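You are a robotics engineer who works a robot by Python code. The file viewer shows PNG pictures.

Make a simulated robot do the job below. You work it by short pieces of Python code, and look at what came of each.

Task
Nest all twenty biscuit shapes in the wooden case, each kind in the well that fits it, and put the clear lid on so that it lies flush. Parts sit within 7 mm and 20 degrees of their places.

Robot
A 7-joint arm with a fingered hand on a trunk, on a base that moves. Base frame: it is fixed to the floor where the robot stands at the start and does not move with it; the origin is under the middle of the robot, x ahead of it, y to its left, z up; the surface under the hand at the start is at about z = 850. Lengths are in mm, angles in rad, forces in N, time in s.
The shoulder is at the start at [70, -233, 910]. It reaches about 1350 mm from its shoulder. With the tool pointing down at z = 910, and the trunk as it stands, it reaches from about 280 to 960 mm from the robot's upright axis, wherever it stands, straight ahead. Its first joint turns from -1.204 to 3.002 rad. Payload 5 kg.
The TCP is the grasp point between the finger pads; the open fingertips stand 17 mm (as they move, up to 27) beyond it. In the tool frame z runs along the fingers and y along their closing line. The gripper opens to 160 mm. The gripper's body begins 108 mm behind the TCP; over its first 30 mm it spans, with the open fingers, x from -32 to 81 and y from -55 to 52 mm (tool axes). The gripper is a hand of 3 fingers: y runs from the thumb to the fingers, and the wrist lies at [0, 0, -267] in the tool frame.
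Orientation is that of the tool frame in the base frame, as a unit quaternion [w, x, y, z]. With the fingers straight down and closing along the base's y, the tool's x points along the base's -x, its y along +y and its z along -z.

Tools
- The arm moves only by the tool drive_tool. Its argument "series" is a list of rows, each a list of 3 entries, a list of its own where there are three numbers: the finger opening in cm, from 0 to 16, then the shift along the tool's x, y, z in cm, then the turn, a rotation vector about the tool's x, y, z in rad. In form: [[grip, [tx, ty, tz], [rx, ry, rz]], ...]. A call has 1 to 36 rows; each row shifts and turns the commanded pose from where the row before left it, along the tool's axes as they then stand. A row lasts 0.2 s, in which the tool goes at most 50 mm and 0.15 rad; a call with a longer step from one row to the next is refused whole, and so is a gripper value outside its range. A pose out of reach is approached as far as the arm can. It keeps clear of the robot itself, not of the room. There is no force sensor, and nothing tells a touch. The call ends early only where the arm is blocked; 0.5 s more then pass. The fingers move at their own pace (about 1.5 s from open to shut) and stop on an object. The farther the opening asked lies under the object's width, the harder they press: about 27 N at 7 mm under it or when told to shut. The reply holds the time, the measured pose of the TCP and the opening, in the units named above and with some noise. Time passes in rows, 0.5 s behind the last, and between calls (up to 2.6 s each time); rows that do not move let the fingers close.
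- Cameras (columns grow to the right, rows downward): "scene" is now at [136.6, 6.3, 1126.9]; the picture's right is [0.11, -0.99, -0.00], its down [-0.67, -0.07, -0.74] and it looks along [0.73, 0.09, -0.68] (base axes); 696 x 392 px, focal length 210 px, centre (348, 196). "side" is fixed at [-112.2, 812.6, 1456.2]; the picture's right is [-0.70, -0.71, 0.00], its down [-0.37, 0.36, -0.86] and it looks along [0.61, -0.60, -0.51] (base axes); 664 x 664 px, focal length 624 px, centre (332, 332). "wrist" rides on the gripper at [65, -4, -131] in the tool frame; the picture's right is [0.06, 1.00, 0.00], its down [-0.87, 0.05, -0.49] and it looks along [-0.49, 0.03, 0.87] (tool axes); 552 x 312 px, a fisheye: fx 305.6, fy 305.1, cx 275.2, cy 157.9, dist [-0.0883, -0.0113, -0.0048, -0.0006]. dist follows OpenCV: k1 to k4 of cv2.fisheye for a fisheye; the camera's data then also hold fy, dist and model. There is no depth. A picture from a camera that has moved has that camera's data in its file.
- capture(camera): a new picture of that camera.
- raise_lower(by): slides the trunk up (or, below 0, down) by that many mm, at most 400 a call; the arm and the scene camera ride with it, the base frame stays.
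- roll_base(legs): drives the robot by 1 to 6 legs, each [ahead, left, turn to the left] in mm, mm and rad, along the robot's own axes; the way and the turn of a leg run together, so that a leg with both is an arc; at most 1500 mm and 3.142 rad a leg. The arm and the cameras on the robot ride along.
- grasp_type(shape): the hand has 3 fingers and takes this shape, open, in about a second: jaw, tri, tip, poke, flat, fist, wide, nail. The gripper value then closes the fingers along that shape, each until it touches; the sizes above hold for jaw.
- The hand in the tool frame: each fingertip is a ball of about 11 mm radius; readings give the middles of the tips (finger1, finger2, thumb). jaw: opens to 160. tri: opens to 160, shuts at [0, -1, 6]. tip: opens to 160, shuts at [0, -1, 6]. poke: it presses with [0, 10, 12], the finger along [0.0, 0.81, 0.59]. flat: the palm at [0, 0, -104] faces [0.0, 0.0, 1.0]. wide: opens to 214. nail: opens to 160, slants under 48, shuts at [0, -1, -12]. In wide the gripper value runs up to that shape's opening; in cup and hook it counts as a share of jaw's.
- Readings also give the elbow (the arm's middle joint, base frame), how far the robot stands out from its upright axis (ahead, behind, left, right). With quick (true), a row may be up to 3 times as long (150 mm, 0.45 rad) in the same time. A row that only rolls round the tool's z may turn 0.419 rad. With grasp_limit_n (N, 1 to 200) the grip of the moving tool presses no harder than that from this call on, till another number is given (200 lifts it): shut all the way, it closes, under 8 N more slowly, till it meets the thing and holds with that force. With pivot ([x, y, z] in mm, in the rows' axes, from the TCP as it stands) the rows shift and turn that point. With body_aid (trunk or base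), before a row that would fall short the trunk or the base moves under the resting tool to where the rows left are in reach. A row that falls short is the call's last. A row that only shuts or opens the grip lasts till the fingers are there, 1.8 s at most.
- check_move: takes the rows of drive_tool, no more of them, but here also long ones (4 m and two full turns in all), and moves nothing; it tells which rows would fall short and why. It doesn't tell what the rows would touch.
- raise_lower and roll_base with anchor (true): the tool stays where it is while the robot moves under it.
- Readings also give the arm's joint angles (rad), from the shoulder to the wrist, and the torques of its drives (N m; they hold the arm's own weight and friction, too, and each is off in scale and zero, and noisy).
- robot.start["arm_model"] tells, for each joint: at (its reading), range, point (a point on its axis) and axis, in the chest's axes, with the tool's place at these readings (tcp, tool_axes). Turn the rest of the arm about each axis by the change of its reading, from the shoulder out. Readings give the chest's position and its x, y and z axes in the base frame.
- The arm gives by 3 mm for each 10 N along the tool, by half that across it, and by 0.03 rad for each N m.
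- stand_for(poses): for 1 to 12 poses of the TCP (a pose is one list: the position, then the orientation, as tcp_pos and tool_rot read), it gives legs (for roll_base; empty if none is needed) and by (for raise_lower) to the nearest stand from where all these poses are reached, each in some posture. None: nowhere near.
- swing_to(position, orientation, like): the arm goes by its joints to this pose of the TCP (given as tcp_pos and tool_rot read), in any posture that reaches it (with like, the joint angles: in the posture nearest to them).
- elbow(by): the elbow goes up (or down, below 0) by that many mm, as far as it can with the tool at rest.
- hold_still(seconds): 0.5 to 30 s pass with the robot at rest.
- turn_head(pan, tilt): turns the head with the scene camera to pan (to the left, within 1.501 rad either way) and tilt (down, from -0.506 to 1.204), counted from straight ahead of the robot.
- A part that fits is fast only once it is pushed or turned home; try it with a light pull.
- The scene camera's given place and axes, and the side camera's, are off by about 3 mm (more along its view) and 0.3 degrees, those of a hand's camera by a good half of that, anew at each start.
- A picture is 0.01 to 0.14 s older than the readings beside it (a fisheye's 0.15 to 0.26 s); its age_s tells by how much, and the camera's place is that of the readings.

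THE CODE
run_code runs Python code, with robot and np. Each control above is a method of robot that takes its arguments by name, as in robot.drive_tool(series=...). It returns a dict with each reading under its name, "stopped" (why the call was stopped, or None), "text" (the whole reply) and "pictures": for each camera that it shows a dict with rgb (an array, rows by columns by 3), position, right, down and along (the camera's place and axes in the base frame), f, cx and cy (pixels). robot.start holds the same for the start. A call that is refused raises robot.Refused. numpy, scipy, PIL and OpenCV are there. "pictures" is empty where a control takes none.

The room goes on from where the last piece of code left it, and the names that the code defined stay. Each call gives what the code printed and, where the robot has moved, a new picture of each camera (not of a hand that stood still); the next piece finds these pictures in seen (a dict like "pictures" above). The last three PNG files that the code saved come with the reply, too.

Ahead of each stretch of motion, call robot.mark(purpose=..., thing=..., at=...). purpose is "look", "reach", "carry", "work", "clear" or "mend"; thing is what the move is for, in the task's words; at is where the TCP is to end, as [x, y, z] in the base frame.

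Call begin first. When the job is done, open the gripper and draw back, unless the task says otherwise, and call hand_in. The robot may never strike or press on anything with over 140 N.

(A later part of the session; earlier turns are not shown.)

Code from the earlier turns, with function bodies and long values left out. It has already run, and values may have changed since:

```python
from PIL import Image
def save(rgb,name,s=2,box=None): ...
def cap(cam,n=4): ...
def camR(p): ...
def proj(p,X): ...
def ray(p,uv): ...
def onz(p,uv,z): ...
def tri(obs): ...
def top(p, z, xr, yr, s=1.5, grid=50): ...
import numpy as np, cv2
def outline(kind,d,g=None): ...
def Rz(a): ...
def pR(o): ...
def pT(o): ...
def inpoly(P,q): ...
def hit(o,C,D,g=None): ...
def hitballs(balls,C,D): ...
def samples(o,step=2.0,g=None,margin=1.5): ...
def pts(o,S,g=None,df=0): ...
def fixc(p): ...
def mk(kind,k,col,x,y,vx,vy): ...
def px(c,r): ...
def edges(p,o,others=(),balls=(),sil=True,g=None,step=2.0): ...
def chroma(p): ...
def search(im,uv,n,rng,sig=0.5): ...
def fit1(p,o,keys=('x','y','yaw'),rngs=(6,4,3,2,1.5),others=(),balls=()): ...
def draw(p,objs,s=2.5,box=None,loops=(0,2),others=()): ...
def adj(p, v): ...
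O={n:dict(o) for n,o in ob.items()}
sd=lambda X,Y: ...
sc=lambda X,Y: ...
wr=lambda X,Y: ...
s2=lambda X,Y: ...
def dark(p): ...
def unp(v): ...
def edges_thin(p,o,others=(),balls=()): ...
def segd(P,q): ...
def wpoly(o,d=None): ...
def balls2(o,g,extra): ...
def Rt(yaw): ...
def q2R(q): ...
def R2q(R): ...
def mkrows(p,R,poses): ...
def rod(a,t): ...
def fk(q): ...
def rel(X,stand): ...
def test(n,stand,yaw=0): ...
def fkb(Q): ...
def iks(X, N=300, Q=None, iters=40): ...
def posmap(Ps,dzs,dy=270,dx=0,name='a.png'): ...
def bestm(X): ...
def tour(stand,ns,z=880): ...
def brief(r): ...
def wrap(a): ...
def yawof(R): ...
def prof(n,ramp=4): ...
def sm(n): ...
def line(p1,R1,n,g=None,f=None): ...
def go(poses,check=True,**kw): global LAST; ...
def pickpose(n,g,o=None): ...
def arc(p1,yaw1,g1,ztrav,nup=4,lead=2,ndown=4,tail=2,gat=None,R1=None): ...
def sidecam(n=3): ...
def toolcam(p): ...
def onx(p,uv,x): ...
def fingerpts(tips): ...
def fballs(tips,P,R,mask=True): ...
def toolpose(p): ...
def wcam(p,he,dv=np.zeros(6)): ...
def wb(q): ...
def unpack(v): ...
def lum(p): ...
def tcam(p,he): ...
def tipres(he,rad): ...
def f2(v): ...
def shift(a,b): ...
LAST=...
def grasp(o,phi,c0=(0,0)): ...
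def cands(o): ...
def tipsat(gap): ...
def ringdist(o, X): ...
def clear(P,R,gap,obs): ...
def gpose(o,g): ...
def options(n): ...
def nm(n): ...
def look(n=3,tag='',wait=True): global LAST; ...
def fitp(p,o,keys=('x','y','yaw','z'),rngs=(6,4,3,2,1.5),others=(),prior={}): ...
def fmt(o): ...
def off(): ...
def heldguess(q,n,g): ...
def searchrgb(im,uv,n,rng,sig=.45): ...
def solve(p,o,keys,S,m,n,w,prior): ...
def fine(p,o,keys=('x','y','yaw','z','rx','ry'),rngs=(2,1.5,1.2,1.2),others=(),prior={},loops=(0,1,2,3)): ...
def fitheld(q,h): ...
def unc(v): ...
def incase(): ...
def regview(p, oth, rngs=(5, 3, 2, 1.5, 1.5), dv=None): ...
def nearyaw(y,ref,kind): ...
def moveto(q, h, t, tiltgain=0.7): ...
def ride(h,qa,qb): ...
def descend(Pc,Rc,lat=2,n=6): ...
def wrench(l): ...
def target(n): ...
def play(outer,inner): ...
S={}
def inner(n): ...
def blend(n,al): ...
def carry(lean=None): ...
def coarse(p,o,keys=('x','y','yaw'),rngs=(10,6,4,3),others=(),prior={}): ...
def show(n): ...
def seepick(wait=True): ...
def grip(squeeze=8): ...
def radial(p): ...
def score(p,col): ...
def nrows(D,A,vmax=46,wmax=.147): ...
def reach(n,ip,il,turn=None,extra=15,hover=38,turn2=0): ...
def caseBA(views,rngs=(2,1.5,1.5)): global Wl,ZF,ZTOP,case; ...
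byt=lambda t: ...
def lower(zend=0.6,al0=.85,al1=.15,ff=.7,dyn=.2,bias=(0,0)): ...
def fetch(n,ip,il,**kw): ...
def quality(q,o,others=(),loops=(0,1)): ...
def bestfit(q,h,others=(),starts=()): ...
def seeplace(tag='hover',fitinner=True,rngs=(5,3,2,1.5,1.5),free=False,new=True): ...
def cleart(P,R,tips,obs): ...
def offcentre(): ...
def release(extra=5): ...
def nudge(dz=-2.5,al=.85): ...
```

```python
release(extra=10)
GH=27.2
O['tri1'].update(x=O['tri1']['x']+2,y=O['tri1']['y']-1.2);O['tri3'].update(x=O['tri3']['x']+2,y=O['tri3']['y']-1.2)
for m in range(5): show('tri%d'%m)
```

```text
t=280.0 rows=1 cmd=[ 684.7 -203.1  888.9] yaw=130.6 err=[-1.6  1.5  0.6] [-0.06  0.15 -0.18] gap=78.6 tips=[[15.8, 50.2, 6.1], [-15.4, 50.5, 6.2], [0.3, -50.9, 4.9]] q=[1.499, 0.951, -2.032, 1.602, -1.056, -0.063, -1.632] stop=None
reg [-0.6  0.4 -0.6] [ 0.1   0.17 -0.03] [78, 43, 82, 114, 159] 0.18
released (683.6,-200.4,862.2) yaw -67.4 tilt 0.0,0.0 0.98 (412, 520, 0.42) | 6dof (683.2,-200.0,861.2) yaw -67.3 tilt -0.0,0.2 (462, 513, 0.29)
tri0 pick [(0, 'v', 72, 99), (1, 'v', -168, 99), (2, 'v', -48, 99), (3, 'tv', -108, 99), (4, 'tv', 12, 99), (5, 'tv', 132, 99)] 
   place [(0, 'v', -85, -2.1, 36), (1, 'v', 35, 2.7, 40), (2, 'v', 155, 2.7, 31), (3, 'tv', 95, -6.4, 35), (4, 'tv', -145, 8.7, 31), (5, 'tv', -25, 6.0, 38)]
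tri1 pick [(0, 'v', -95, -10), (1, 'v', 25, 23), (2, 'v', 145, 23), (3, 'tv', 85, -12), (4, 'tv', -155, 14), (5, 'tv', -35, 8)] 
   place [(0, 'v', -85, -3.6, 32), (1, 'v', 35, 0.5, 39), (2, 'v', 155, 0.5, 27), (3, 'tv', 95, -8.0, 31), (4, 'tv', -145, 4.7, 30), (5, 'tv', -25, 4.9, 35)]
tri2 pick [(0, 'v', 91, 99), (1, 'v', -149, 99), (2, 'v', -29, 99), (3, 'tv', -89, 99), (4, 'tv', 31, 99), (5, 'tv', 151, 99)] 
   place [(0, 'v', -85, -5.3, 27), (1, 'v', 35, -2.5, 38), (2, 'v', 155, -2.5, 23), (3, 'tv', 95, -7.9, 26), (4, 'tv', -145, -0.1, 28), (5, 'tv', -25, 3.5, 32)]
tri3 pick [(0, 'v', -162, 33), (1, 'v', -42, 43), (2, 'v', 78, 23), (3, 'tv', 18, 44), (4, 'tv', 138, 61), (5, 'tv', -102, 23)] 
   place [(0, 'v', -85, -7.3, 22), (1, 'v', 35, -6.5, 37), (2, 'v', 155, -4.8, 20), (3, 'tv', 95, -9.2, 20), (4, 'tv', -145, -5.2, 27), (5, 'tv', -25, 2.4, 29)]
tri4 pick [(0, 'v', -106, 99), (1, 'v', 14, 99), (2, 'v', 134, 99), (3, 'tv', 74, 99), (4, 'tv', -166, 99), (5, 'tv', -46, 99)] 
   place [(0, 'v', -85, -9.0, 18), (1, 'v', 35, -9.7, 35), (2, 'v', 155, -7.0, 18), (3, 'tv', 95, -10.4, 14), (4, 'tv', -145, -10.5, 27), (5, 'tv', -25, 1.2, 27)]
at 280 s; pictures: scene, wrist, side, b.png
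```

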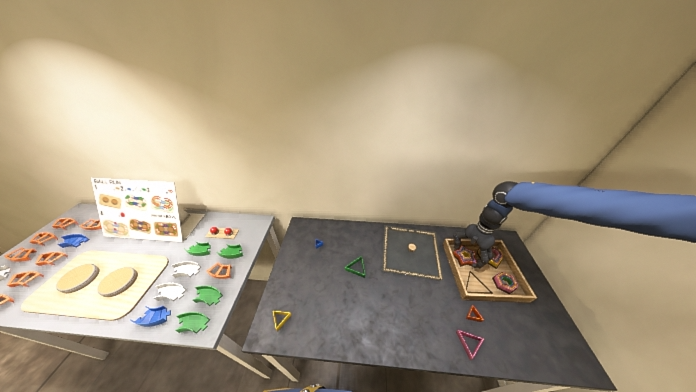

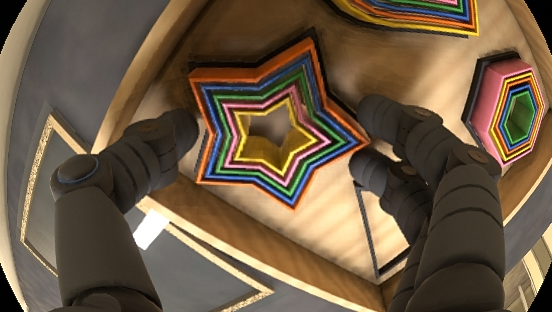

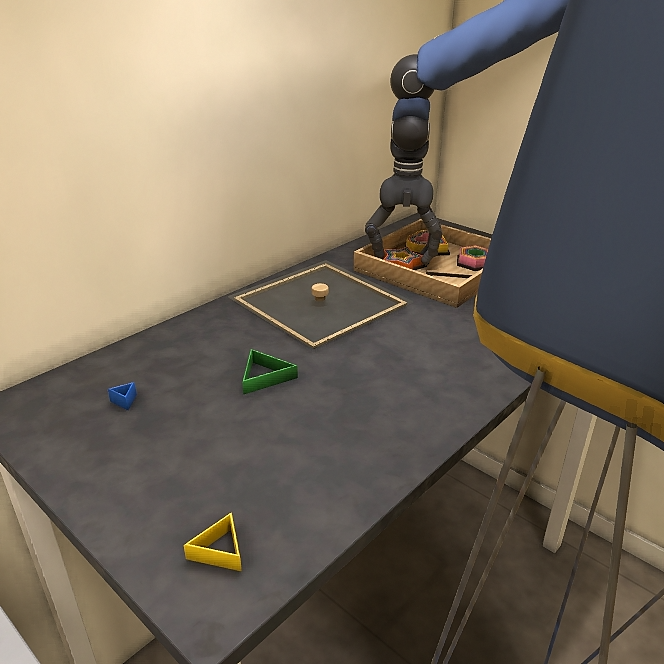

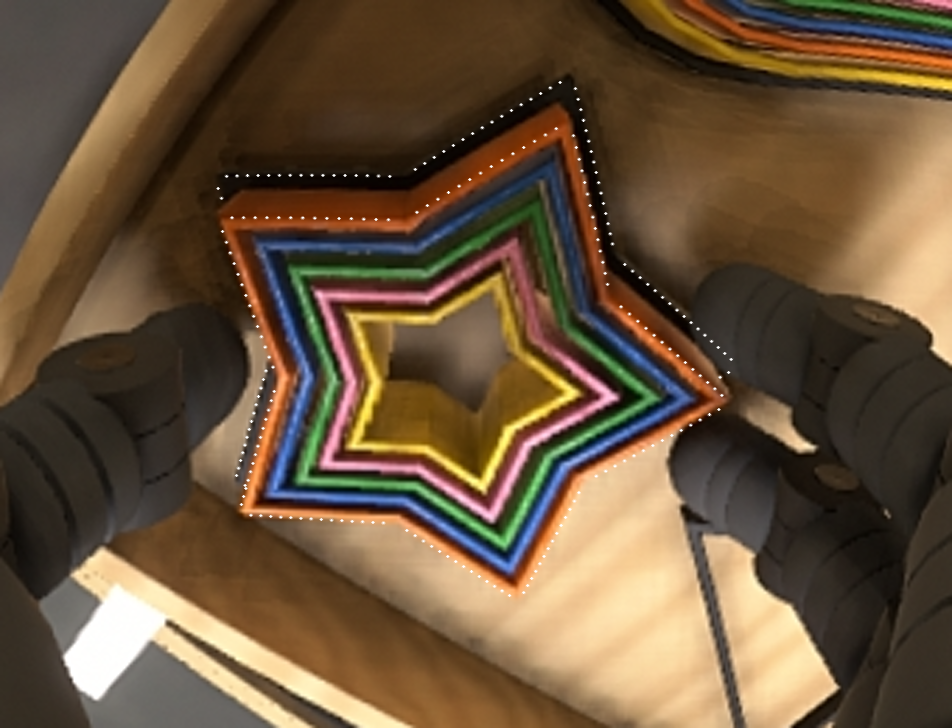

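```python
O['tri0'].update(x=O['tri0']['x']+2,y=O['tri0']['y']+2)
reach('tri0',4,5);assert S['ok']
grip(squeeze=7)
Image.fromarray(draw(S['q'],[S['h']],5,(170,40,400,220),loops=(0,1,2,3))).save('a.png');print(S['ok'])
```

```text
tri0 tv yaw 12 -> -25 gap 34.6 room 99 6.0 37.8
t=285.2 rows=23 cmd=[676.4 478.9 915.9] yaw=12.0 err=[-0.4  2.6  1.3] [-0.1  -0.13 -0.06] gap=48.5 tips=[[14.9, 36.7, 7.2], [-15.0, 34.9, 7.0], [-0.2, -37.5, 5.2]] q=[1.438, -0.04, -1.904, 1.34, -1.222, -0.063, 1.182] stop=None
was (674.0,486.0,852.6) yaw 162.0 tilt 0.0,0.0 now (673.2,486.5,850.5) yaw 162.7 tilt 0.0,0.0 0.88 (251, 265, 0.21)  free z 849.5 (252, 265, 0.21)
t=288.5 rows=7 cmd=[675.2 478.5 876.1] yaw=12.7 err=[-0.1  1.1  1.1] [-0.13  0.1  -0.22] gap=33.3 tips=[[14.3, 26.0, 6.0], [-15.5, 28.5, 5.9], [-1.0, -27.3, 3.6]] q=[1.393, -0.051, -1.929, 1.29, -1.189, -0.082, 1.138] stop=None
gripped (674.6,487.0,851.4) yaw 167.2 tilt 0.0,0.0 0.6 (135, 204, 0.17) free z 852.0 gh 26.9
True
at 289 s; pictures: scene, wrist, side, a.png
```

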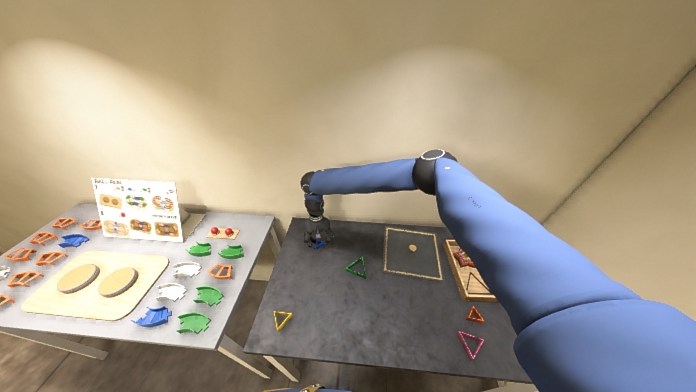

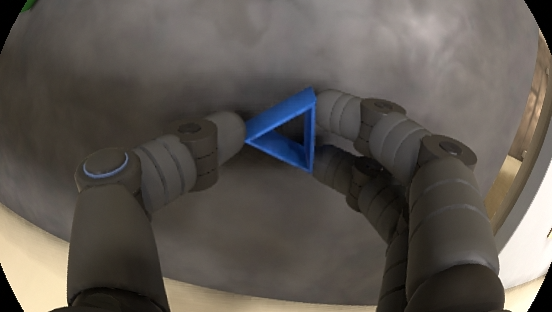

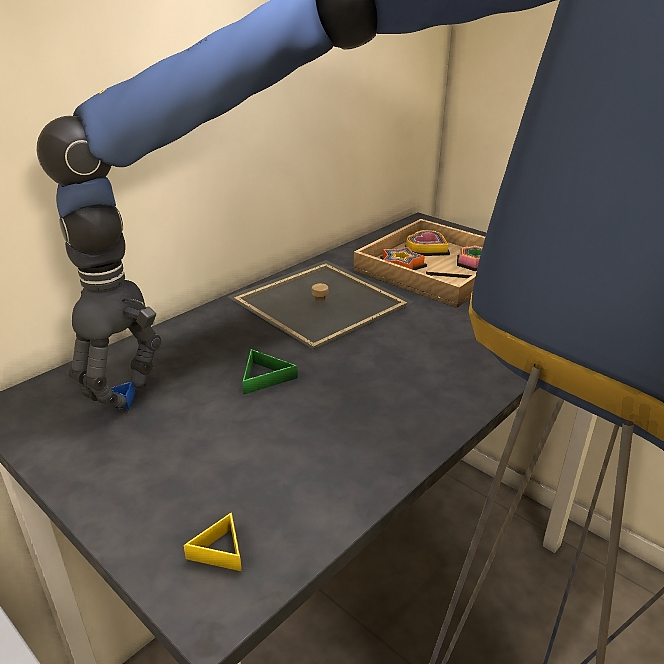

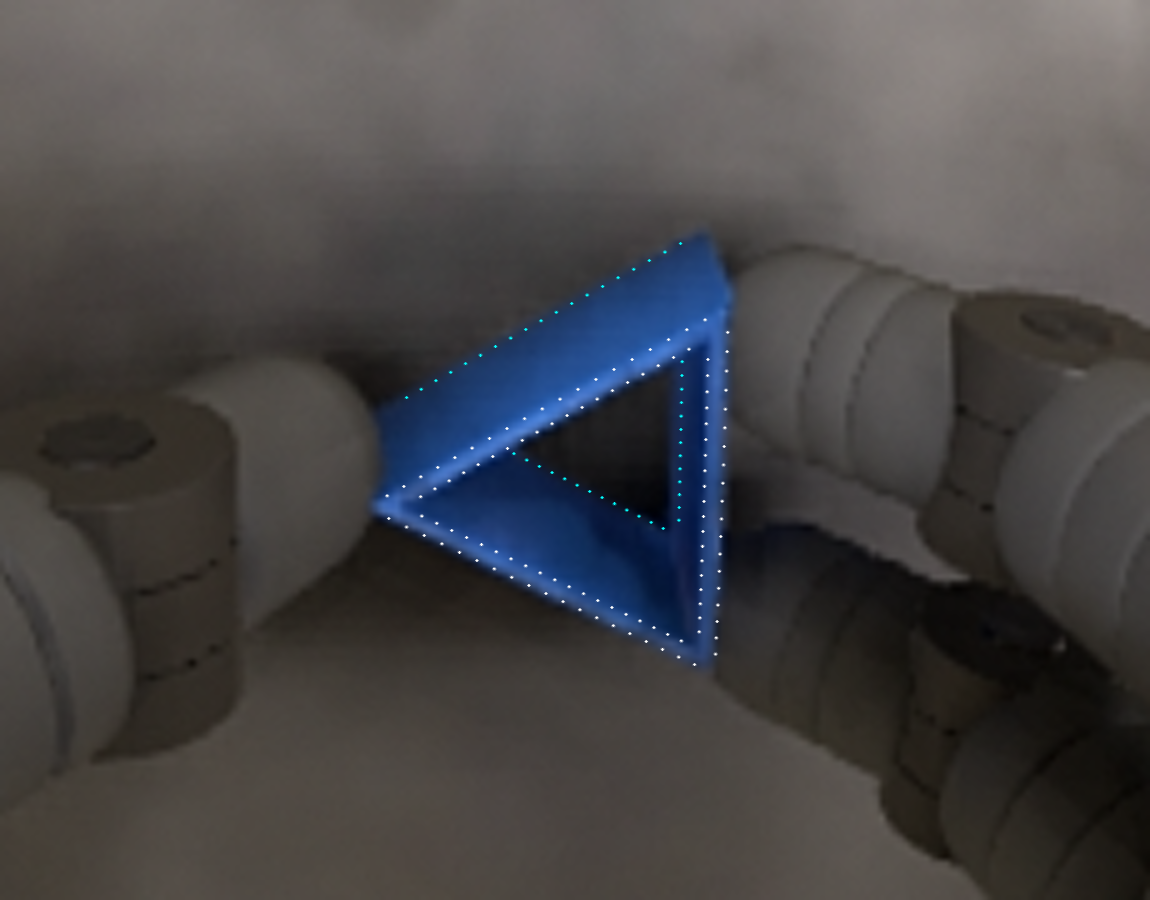

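```python
import inspect
carry()
```

```text
t=293.7 rows=24 cmd=[ 551.9 -218.6  921.1] yaw=-29.7 err=[-1.9  2.1  1.1] [ 0.06  0.22 -0.1 ] gap=33.3 tips=[[14.3, 26.0, 6.0], [-15.5, 28.5, 5.9], [-0.4, -26.1, 3.5]] q=[1.482, 1.176, -1.979, 1.913, -1.117, -0.195, 1.22] stop=None
reg [ 0.4 -1.1 -0.5] [-0.06  0.21  0.03] [45, 120, 17, 158, 144] 0.15
held (555.8,-212.0,895.0) yaw 124.8 tilt -0.0,0.2 1.23 (119, 203, 0.28) slip [ 0.4 -0.2] | 6dof (555.3,-211.8,895.3) yaw 124.9 tilt 0.4,0.8 (184, 203, 0.24)
well (553.8,-210.5,862.2) yaw 4.8 tilt 0.0,0.0 play to inner None to rim 14.83 over floor 32.7 err [-0.6  0.9  0.7]
at 294 s; pictures: scene, wrist, side, c.png
```

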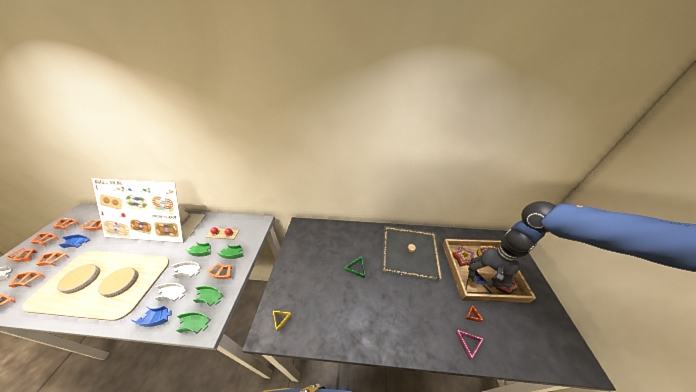

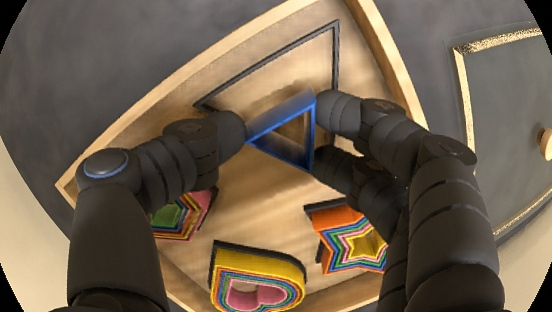

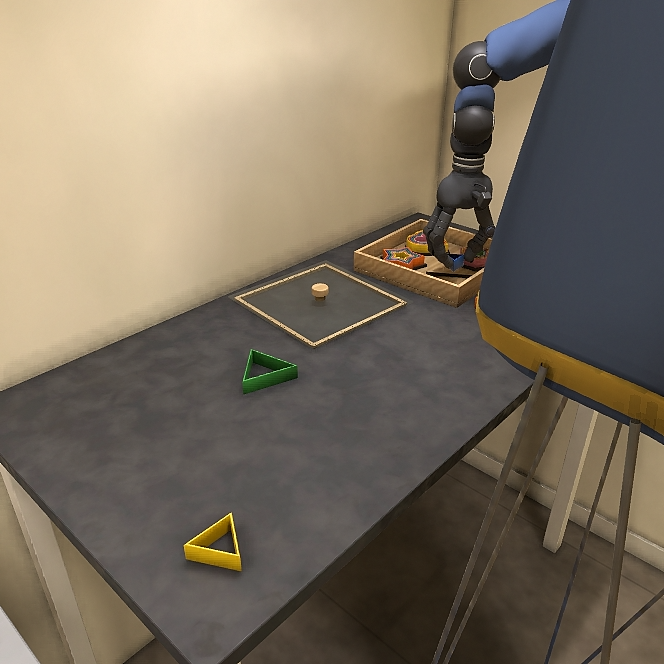

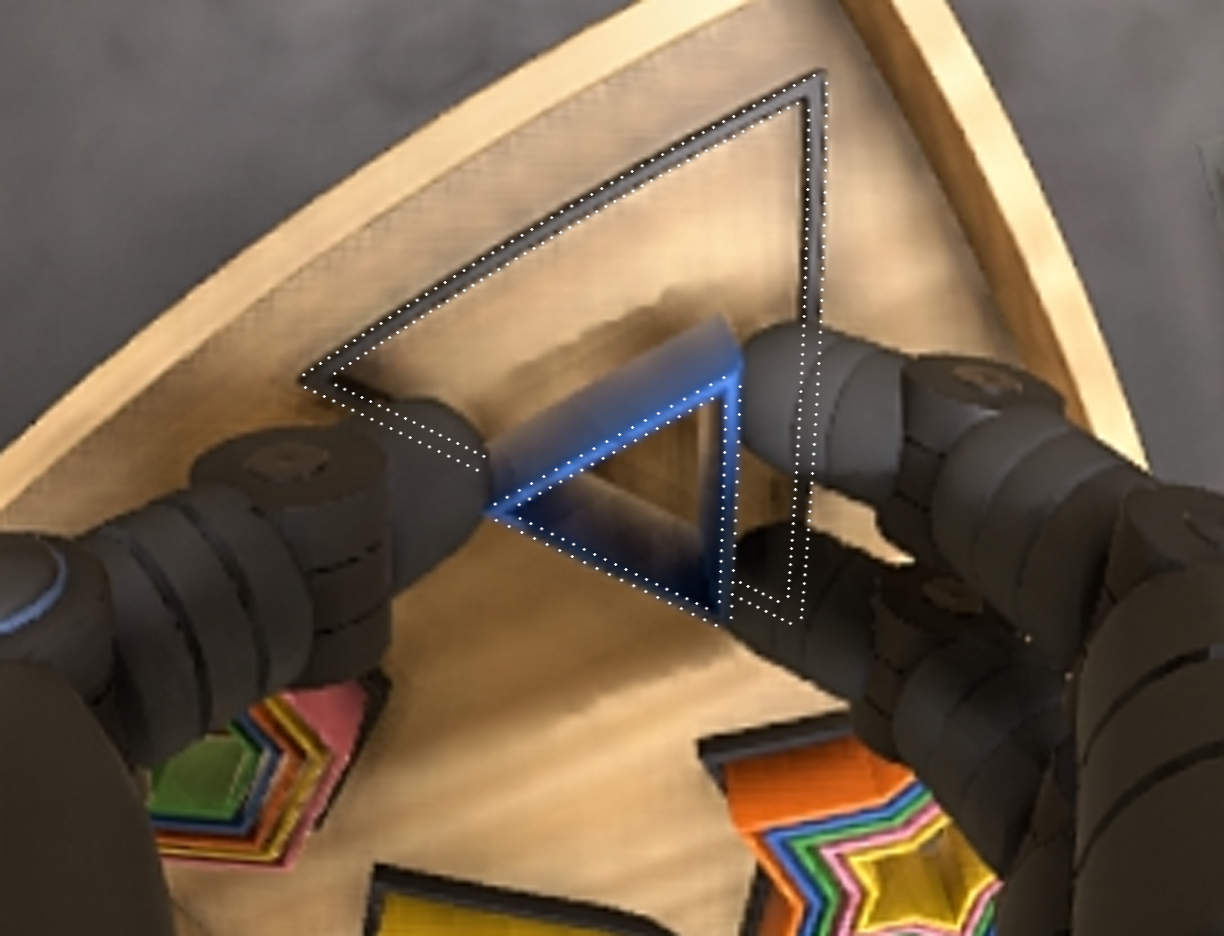

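```python
EDOWN=np.array([-.8,1.0]);OFFC=np.array([-.8,1.0,.6])
lower(ff=.3,zend=.5)
```

```text
entry corr [-1.9  1.5] final [ -1.9   1.5 -32.2] [0. 0. 0.] finger room 7.5
t=295.8 rows=7 cmd=[ 550.  -217.1  888.9] yaw=-29.7 err=[-2.9  3.  -0.7] [ 0.17  0.19 -0.13] gap=33.3 tips=[[14.3, 26.0, 6.0], [-15.5, 28.5, 5.9], [-0.4, -26.1, 3.5]] q=[1.45, 1.154, -2.011, 1.883, -1.058, -0.211, 1.208] stop=None
reg [ 1.7 -1.3  0.3] [0.02 0.17 0.01] [50, 114, 36, 164, 123] 0.14
held (553.7,-210.1,862.6) yaw 124.6 tilt 0.1,0.2 1.28 (132, 204, 0.28) slip [ 0.  -0.1] | 6dof (552.9,-209.6,863.9) yaw 124.9 tilt 0.8,0.7 (197, 200, 0.28)
well (553.8,-210.5,862.2) yaw 4.8 tilt 0.0,0.0 play to inner None to rim 16.92 over floor 0.4 err [-0.9  1.3  0.6]
down ok True lag [-0.9  0.9 -1.8]
at 296 s; pictures: scene, wrist, side, c.png
```

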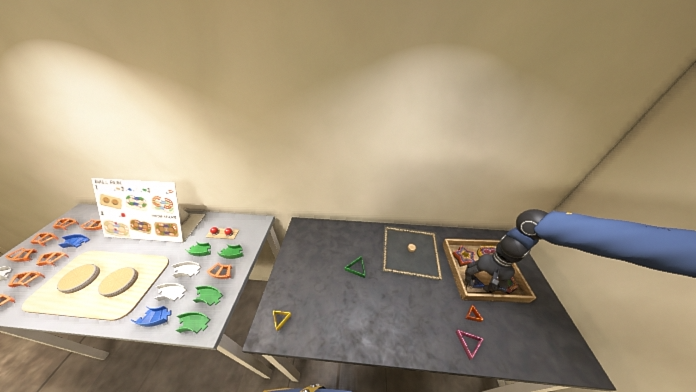

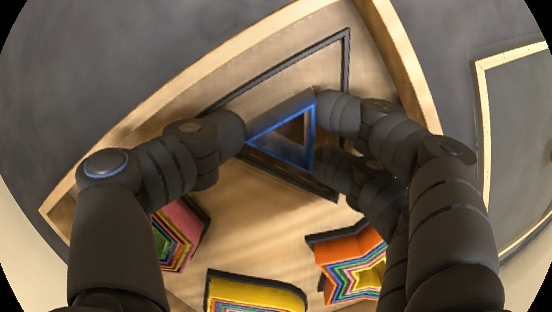

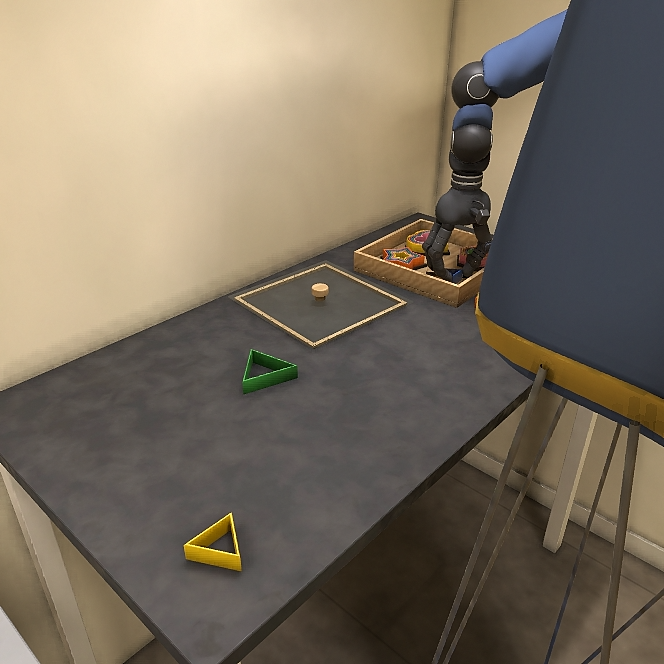

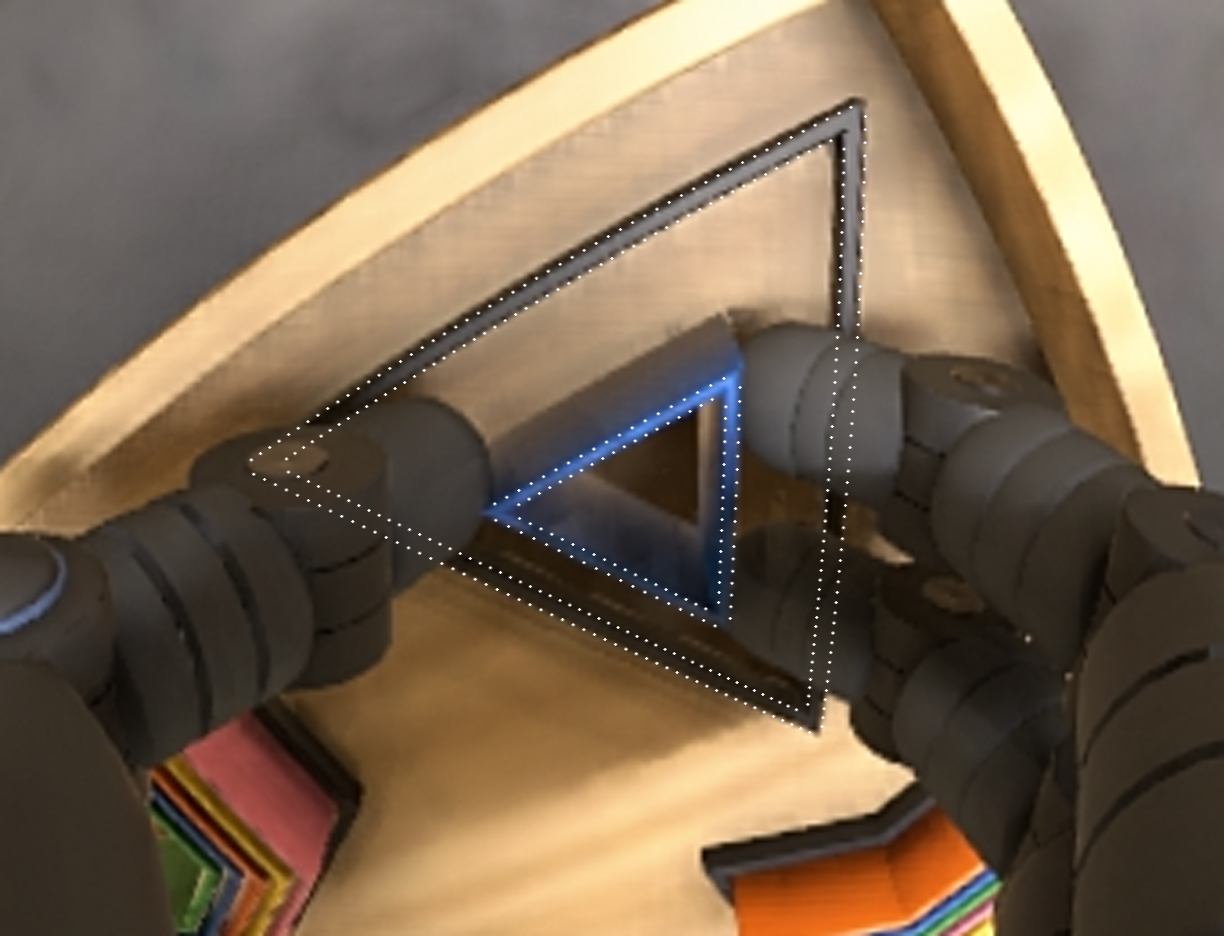

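```python
release(7)
EDOWN=np.array([-.9,1.2]);OFFC=np.array([-.8,1.0,.6])
print(options('tri1')[0][5][2:],options('tri1')[1][5][2:])
```

```text
t=297.5 rows=1 cmd=[ 550.  -217.1  888.9] yaw=-29.7 err=[-3.   2.9 -0.7] [ 0.14  0.08 -0.13] gap=41.2 tips=[[15.0, 31.2, 6.0], [-14.9, 31.2, 6.1], [-0.1, -32.2, 5.1]] q=[1.45, 1.154, -2.011, 1.885, -1.058, -0.213, 1.208] stop=None
reg [ 1.5 -1.3  0.4] [0.01 0.19 0.01] [50, 114, 37, 174, 115] 0.14
released (552.8,-209.8,862.2) yaw 124.8 tilt 0.0,0.0 1.24 (162, 245, 0.35) | 6dof (552.7,-209.3,862.4) yaw 125.0 tilt 1.3,0.2 (235, 245, 0.29)
(np.float64(-0.6126448761237704), np.float64(7.862627509373382)) (np.float64(-0.4395930393186642), np.float64(4.945885047589279), np.float64(34.91844225239679))
at 298 s; pictures: scene, wrist, side, b.png
```

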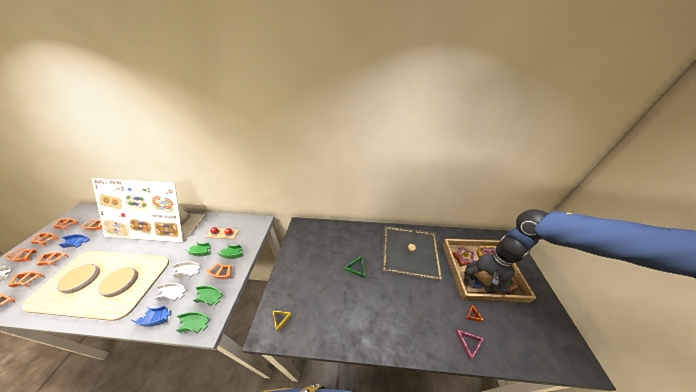

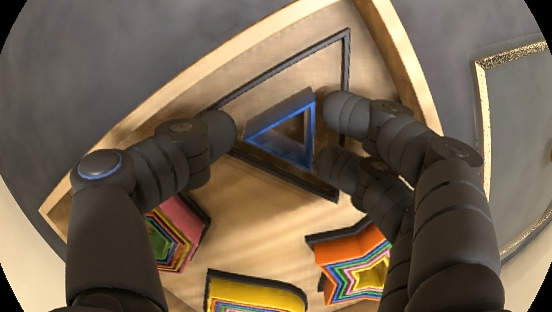

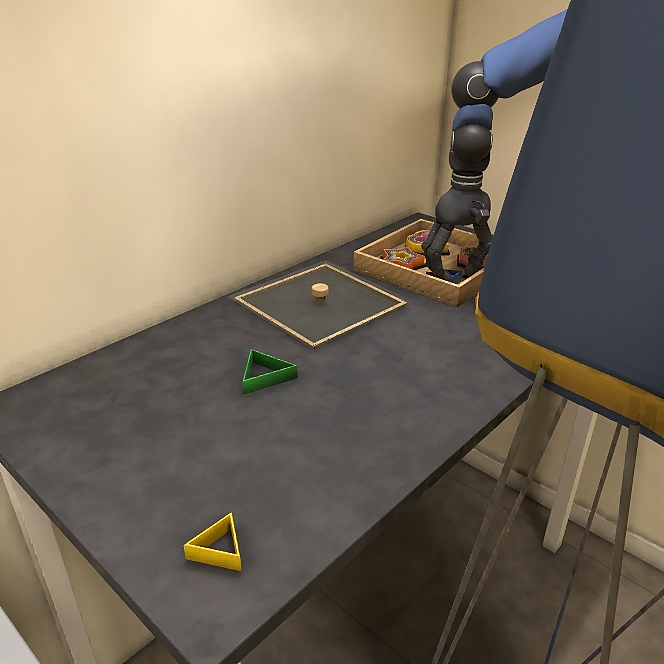

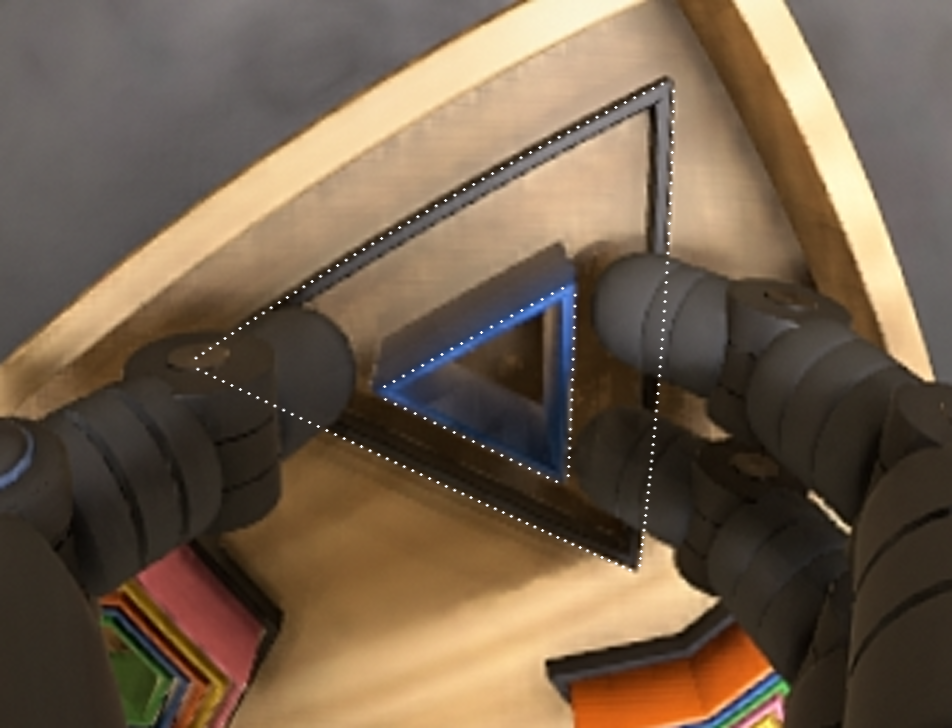

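```python
fetch('tri1',5,5,turn=0,extra=12)
```

```text
tri1 tv yaw -35 -> -25 gap 46.6 room 7.9 4.9 34.9
t=300.1 rows=10 cmd=[ 430.4 -172.7  915.9] yaw=-35.1 err=[-1.4  3.4 -0.2] [-0.18  0.18  0.08] gap=59.0 tips=[[14.6, 39.4, 6.7], [-14.8, 39.8, 6.6], [0.1, -41.5, 4.7]] q=[1.428, 1.255, -2.018, 2.171, -1.103, -0.36, 1.452] stop=None
was (433.7,-164.9,852.6) yaw -5.1 tilt 0.0,0.0 now (433.8,-164.5,851.2) yaw -4.9 tilt 0.0,0.0 0.96 (347, 373, 0.23)  free z 850.6 (348, 373, 0.23)
t=303.2 rows=7 cmd=[ 431.4 -173.7  877.8] yaw=-34.9 err=[-3.2  2.7  0.3] [-0.18  0.18 -0.11] gap=44.8 tips=[[15.4, 33.4, 6.4], [-15.0, 32.7, 5.8], [-0.3, -32.7, 4.7]] q=[1.361, 1.23, -2.025, 2.117, -1.033, -0.387, 1.408] stop=None
gripped (433.9,-164.7,849.7) yaw -5.0 tilt 0.0,0.0 0.86 (190, 305, 0.22) free z 848.7 gh 28.5
t=305.7 rows=10 cmd=[ 549.5 -218.7  922.5] yaw=-25.2 err=[-2.6  2.6  0.6] [ 0.22 -0.05 -0.36] gap=44.8 tips=[[15.4, 33.4, 6.4], [-15.0, 32.7, 5.8], [-0.3, -32.7, 4.7]] q=[1.461, 1.189, -1.946, 1.925, -1.133, -0.206, 1.143] stop=None
reg [ 1.1 -1.6  0.1] [-0.18  0.21  0.07] [56, 121, 13, 155, 165] 0.14
held (552.6,-209.9,894.5) yaw 4.9 tilt 0.1,-0.0 1.26 (184, 303, 0.22) slip [0.4 0.1] | 6dof (552.1,-210.2,894.0) yaw 4.7 tilt 0.2,1.2 (292, 305, 0.19)
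inner was (552.8,-209.8,862.2) yaw 124.8 tilt 0.0,0.0 now (551.5,-210.0,862.2) yaw 124.4 tilt 0.0,0.0 1.06 (106, 139, 0.23)
well (553.8,-210.5,862.2) yaw 4.8 tilt 0.0,0.0 play to inner 0.91 to rim 12.0 over floor 32.2 err [-1.7  1.   0.5]
at 306 s; pictures: scene, wrist, side, c.png
```

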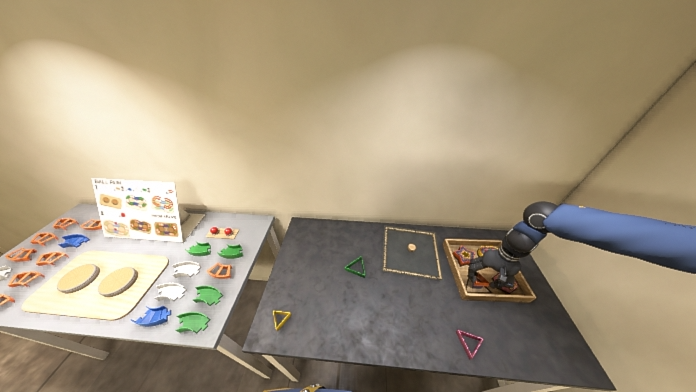

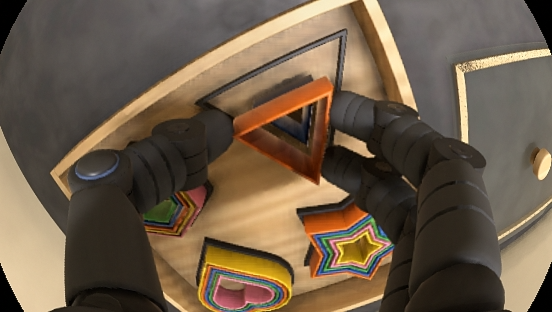

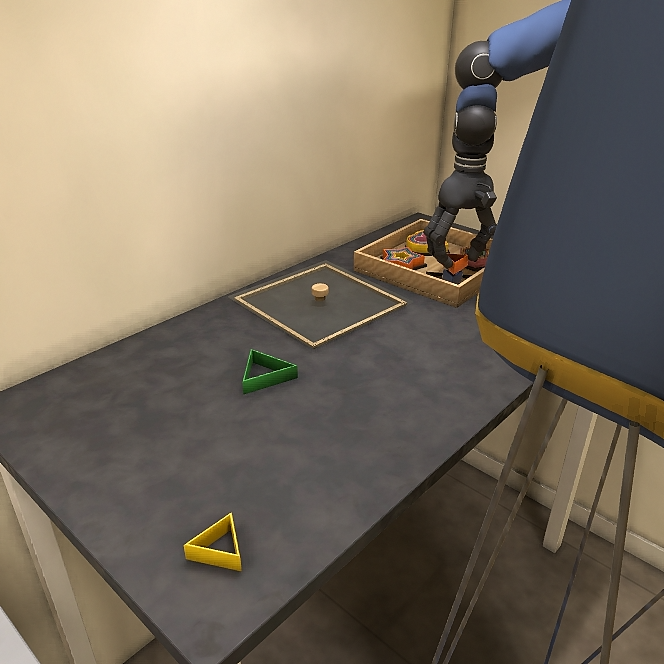

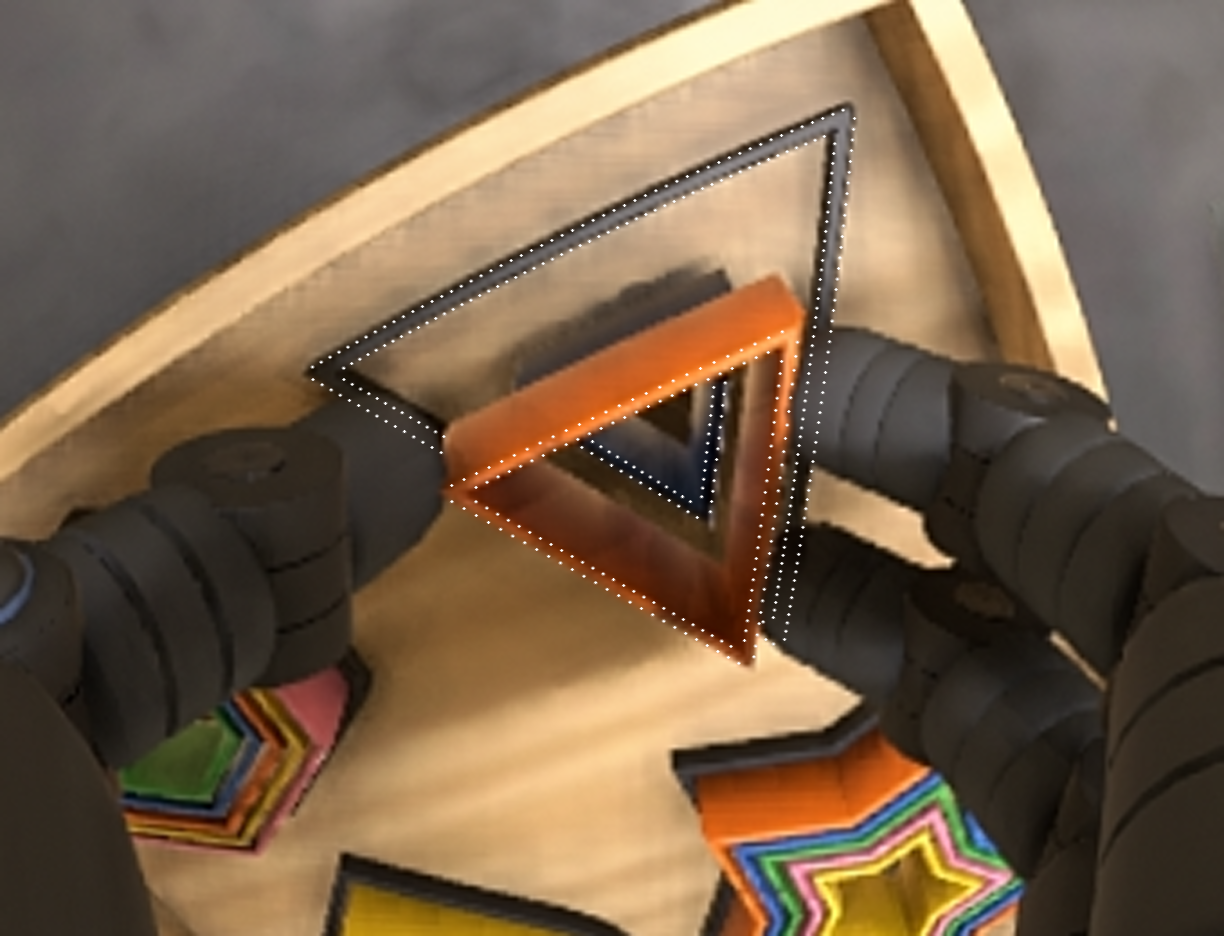

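```python
O['tri0']['x']=552.0
lower(ff=.3,zend=.5)
if S['ok']: release(6)
```

```text
entry corr [-0.6  0. ] final [  0.7  -0.3 -31.7] [ 0.   0.  -0.2] finger room 5.7
t=308.8 rows=11 cmd=[ 550.2 -219.   890.7] yaw=-25.3 err=[-1.6  1.3  0.7] [ 0.2  -0.16 -0.21] gap=44.8 tips=[[15.4, 33.4, 6.4], [-15.0, 32.7, 5.8], [-0.3, -32.7, 4.7]] q=[1.41, 1.168, -1.95, 1.887, -1.082, -0.223, 1.121] stop=None
reg [ 1.3 -0.4 -0.2] [-0.05  0.24  0.1 ] [62, 122, 30, 173, 145] 0.13
held (553.9,-210.0,863.0) yaw 4.9 tilt 0.2,-0.0 1.3 (187, 302, 0.22) slip [0. 0.] | 6dof (553.2,-210.3,863.7) yaw 4.4 tilt -0.9,0.6 (265, 302, 0.24)
inner was (552.0,-210.0,862.2) yaw 124.4 tilt 0.0,0.0 now (552.4,-209.5,862.2) yaw 124.9 tilt 0.0,0.0 1.05 (151, 183, 0.35)
well (553.8,-210.5,862.2) yaw 4.8 tilt 0.0,0.0 play to inner 0.75 to rim 12.8 over floor 0.8 err [-1.2  1.1  0.7]
down ok True lag [ 1.  -1.3  0. ]
t=310.6 rows=1 cmd=[ 550.2 -219.   890.7] yaw=-25.3 err=[-1.6  1.1  0.2] [ 0.2  -0.16 -0.21] gap=51.6 tips=[[14.9, 35.9, 6.2], [-15.2, 35.5, 5.7], [0.2, -38.3, 5.2]] q=[1.408, 1.168, -1.95, 1.885, -1.08, -0.223, 1.121] stop=None
reg [ 0.8 -1.3  0.2] [-0.05  0.22  0.05] [61, 122, 32, 175, 141] 0.14
released (552.4,-209.7,862.2) yaw 4.9 tilt 0.0,0.0 1.23 (196, 259, 0.22) | 6dof (552.6,-209.8,861.0) yaw 5.0 tilt 1.1,0.6 (258, 271, 0.19)
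at 311 s; pictures: scene, wrist, side, c.png, b.png
```

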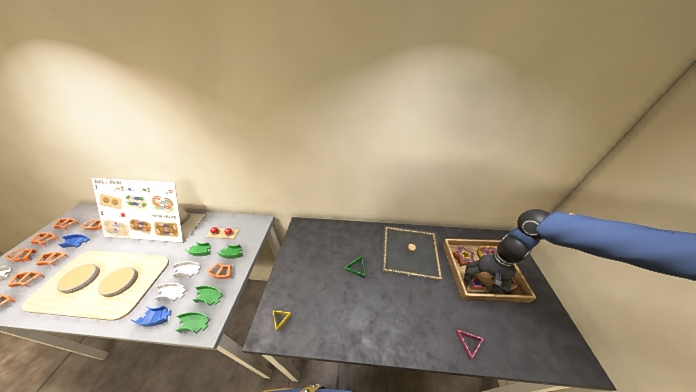

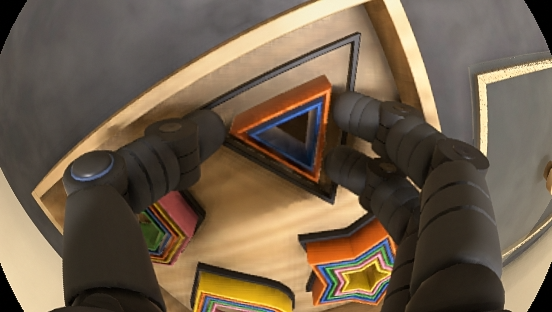

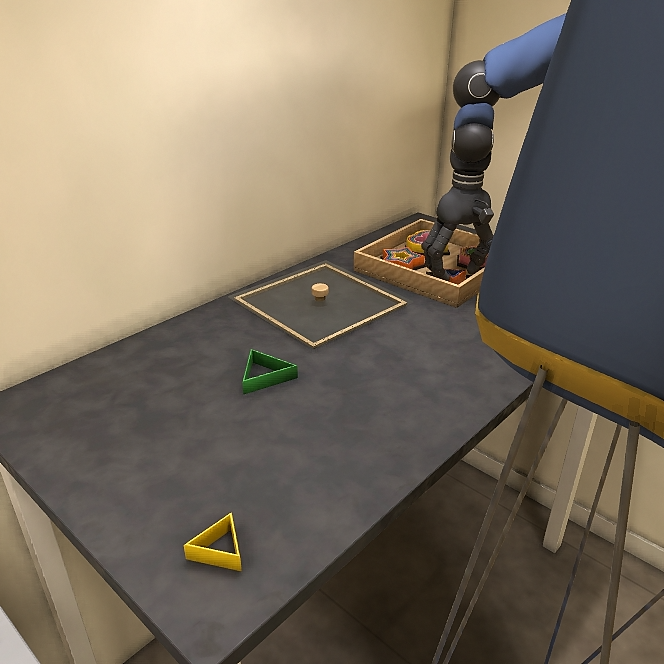

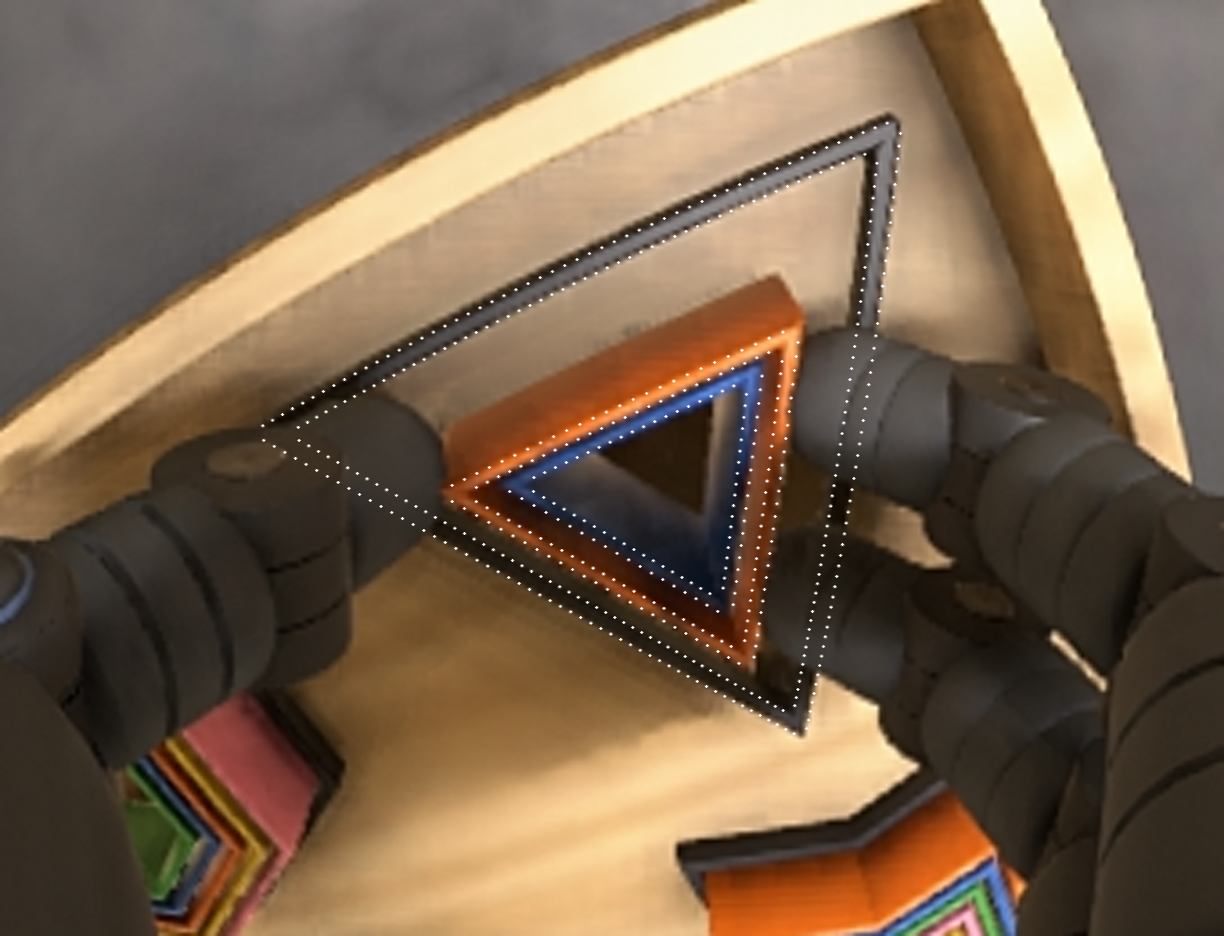

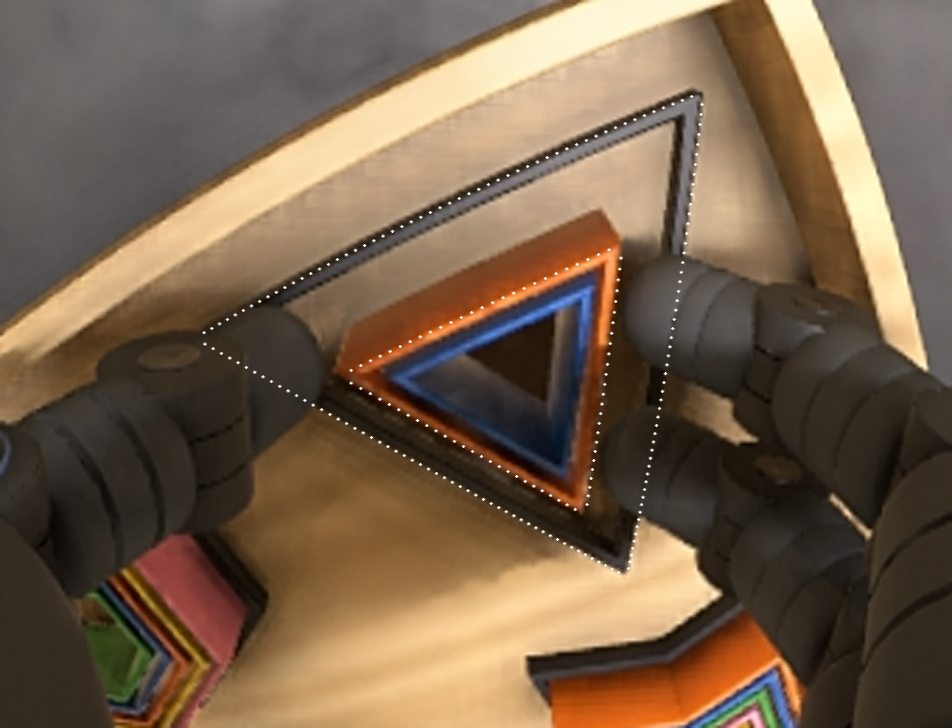

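```python
EDOWN=np.array([-1.2,1.1]);OFFC=np.array([-1.3,1.0,.6]);GH=27.6
fetch('tri2',4,5)
```

```text
tri2 tv yaw 31 -> -25 gap 58.6 room 99 3.6 32.1
t=316.8 rows=26 cmd=[338.8 540.  916.3] yaw=31.1 err=[-0.8  3.3  0.6] [-0.03  0.11  0.11] gap=73.0 tips=[[15.3, 46.5, 5.6], [-15.3, 47.1, 5.7], [0.0, -49.8, 5.1]] q=[1.454, -0.253, -2.004, 1.868, -1.22, -0.225, 1.56] stop=None
was (332.6,549.7,852.6) yaw -178.9 tilt 0.0,0.0 now (331.8,551.2,850.5) yaw -178.9 tilt 0.0,0.0 0.94 (464, 474, 0.26)  free z 849.3 (470, 474, 0.25)
t=320.1 rows=7 cmd=[337.7 539.5 877.1] yaw=31.1 err=[-1.5  3.4  1.2] [-0.03  0.11  0.08] gap=55.9 tips=[[15.2, 38.5, 5.5], [-15.7, 38.7, 5.4], [-0.6, -38.6, 4.4]] q=[1.401, -0.257, -2.049, 1.82, -1.189, -0.265, 1.52] stop=None
gripped (332.0,552.2,850.4) yaw -178.7 tilt 0.0,0.0 0.85 (252, 400, 0.24) free z 850.3 gh 28.2
t=326.2 rows=26 cmd=[ 549.  -220.5  922.1] yaw=-25.3 err=[-0.7  2.8  0.1] [0.05 0.22 0.08] gap=56.0 tips=[[15.0, 37.6, 6.1], [-15.7, 38.7, 5.4], [-0.6, -38.6, 4.4]] q=[1.6, 1.161, -2.128, 1.929, -1.068, -0.171, 1.162] stop=None
reg [ 1.5 -1.1  0.4] [-0.17  0.18  0.02] [62, 121, 17, 142, 166] 0.14
held (554.2,-209.4,893.7) yaw -234.9 tilt -0.2,0.2 1.29 (241, 398, 0.21) slip [ 0.4 -0.5] | 6dof (553.5,-209.6,893.9) yaw -235.1 tilt -0.7,1.4 (385, 397, 0.22)
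inner was (552.4,-209.7,862.2) yaw 4.9 tilt 0.0,0.0 now (551.0,-210.3,862.2) yaw 5.2 tilt 0.0,0.0 1.11 (119, 173, 0.37)
well (553.8,-210.5,862.2) yaw 4.8 tilt 0.0,0.0 play to inner -1.17 to rim 7.89 over floor 31.5 err [-0.2  2.1 -0.2]
at 327 s; pictures: scene, wrist, side, c.png
```

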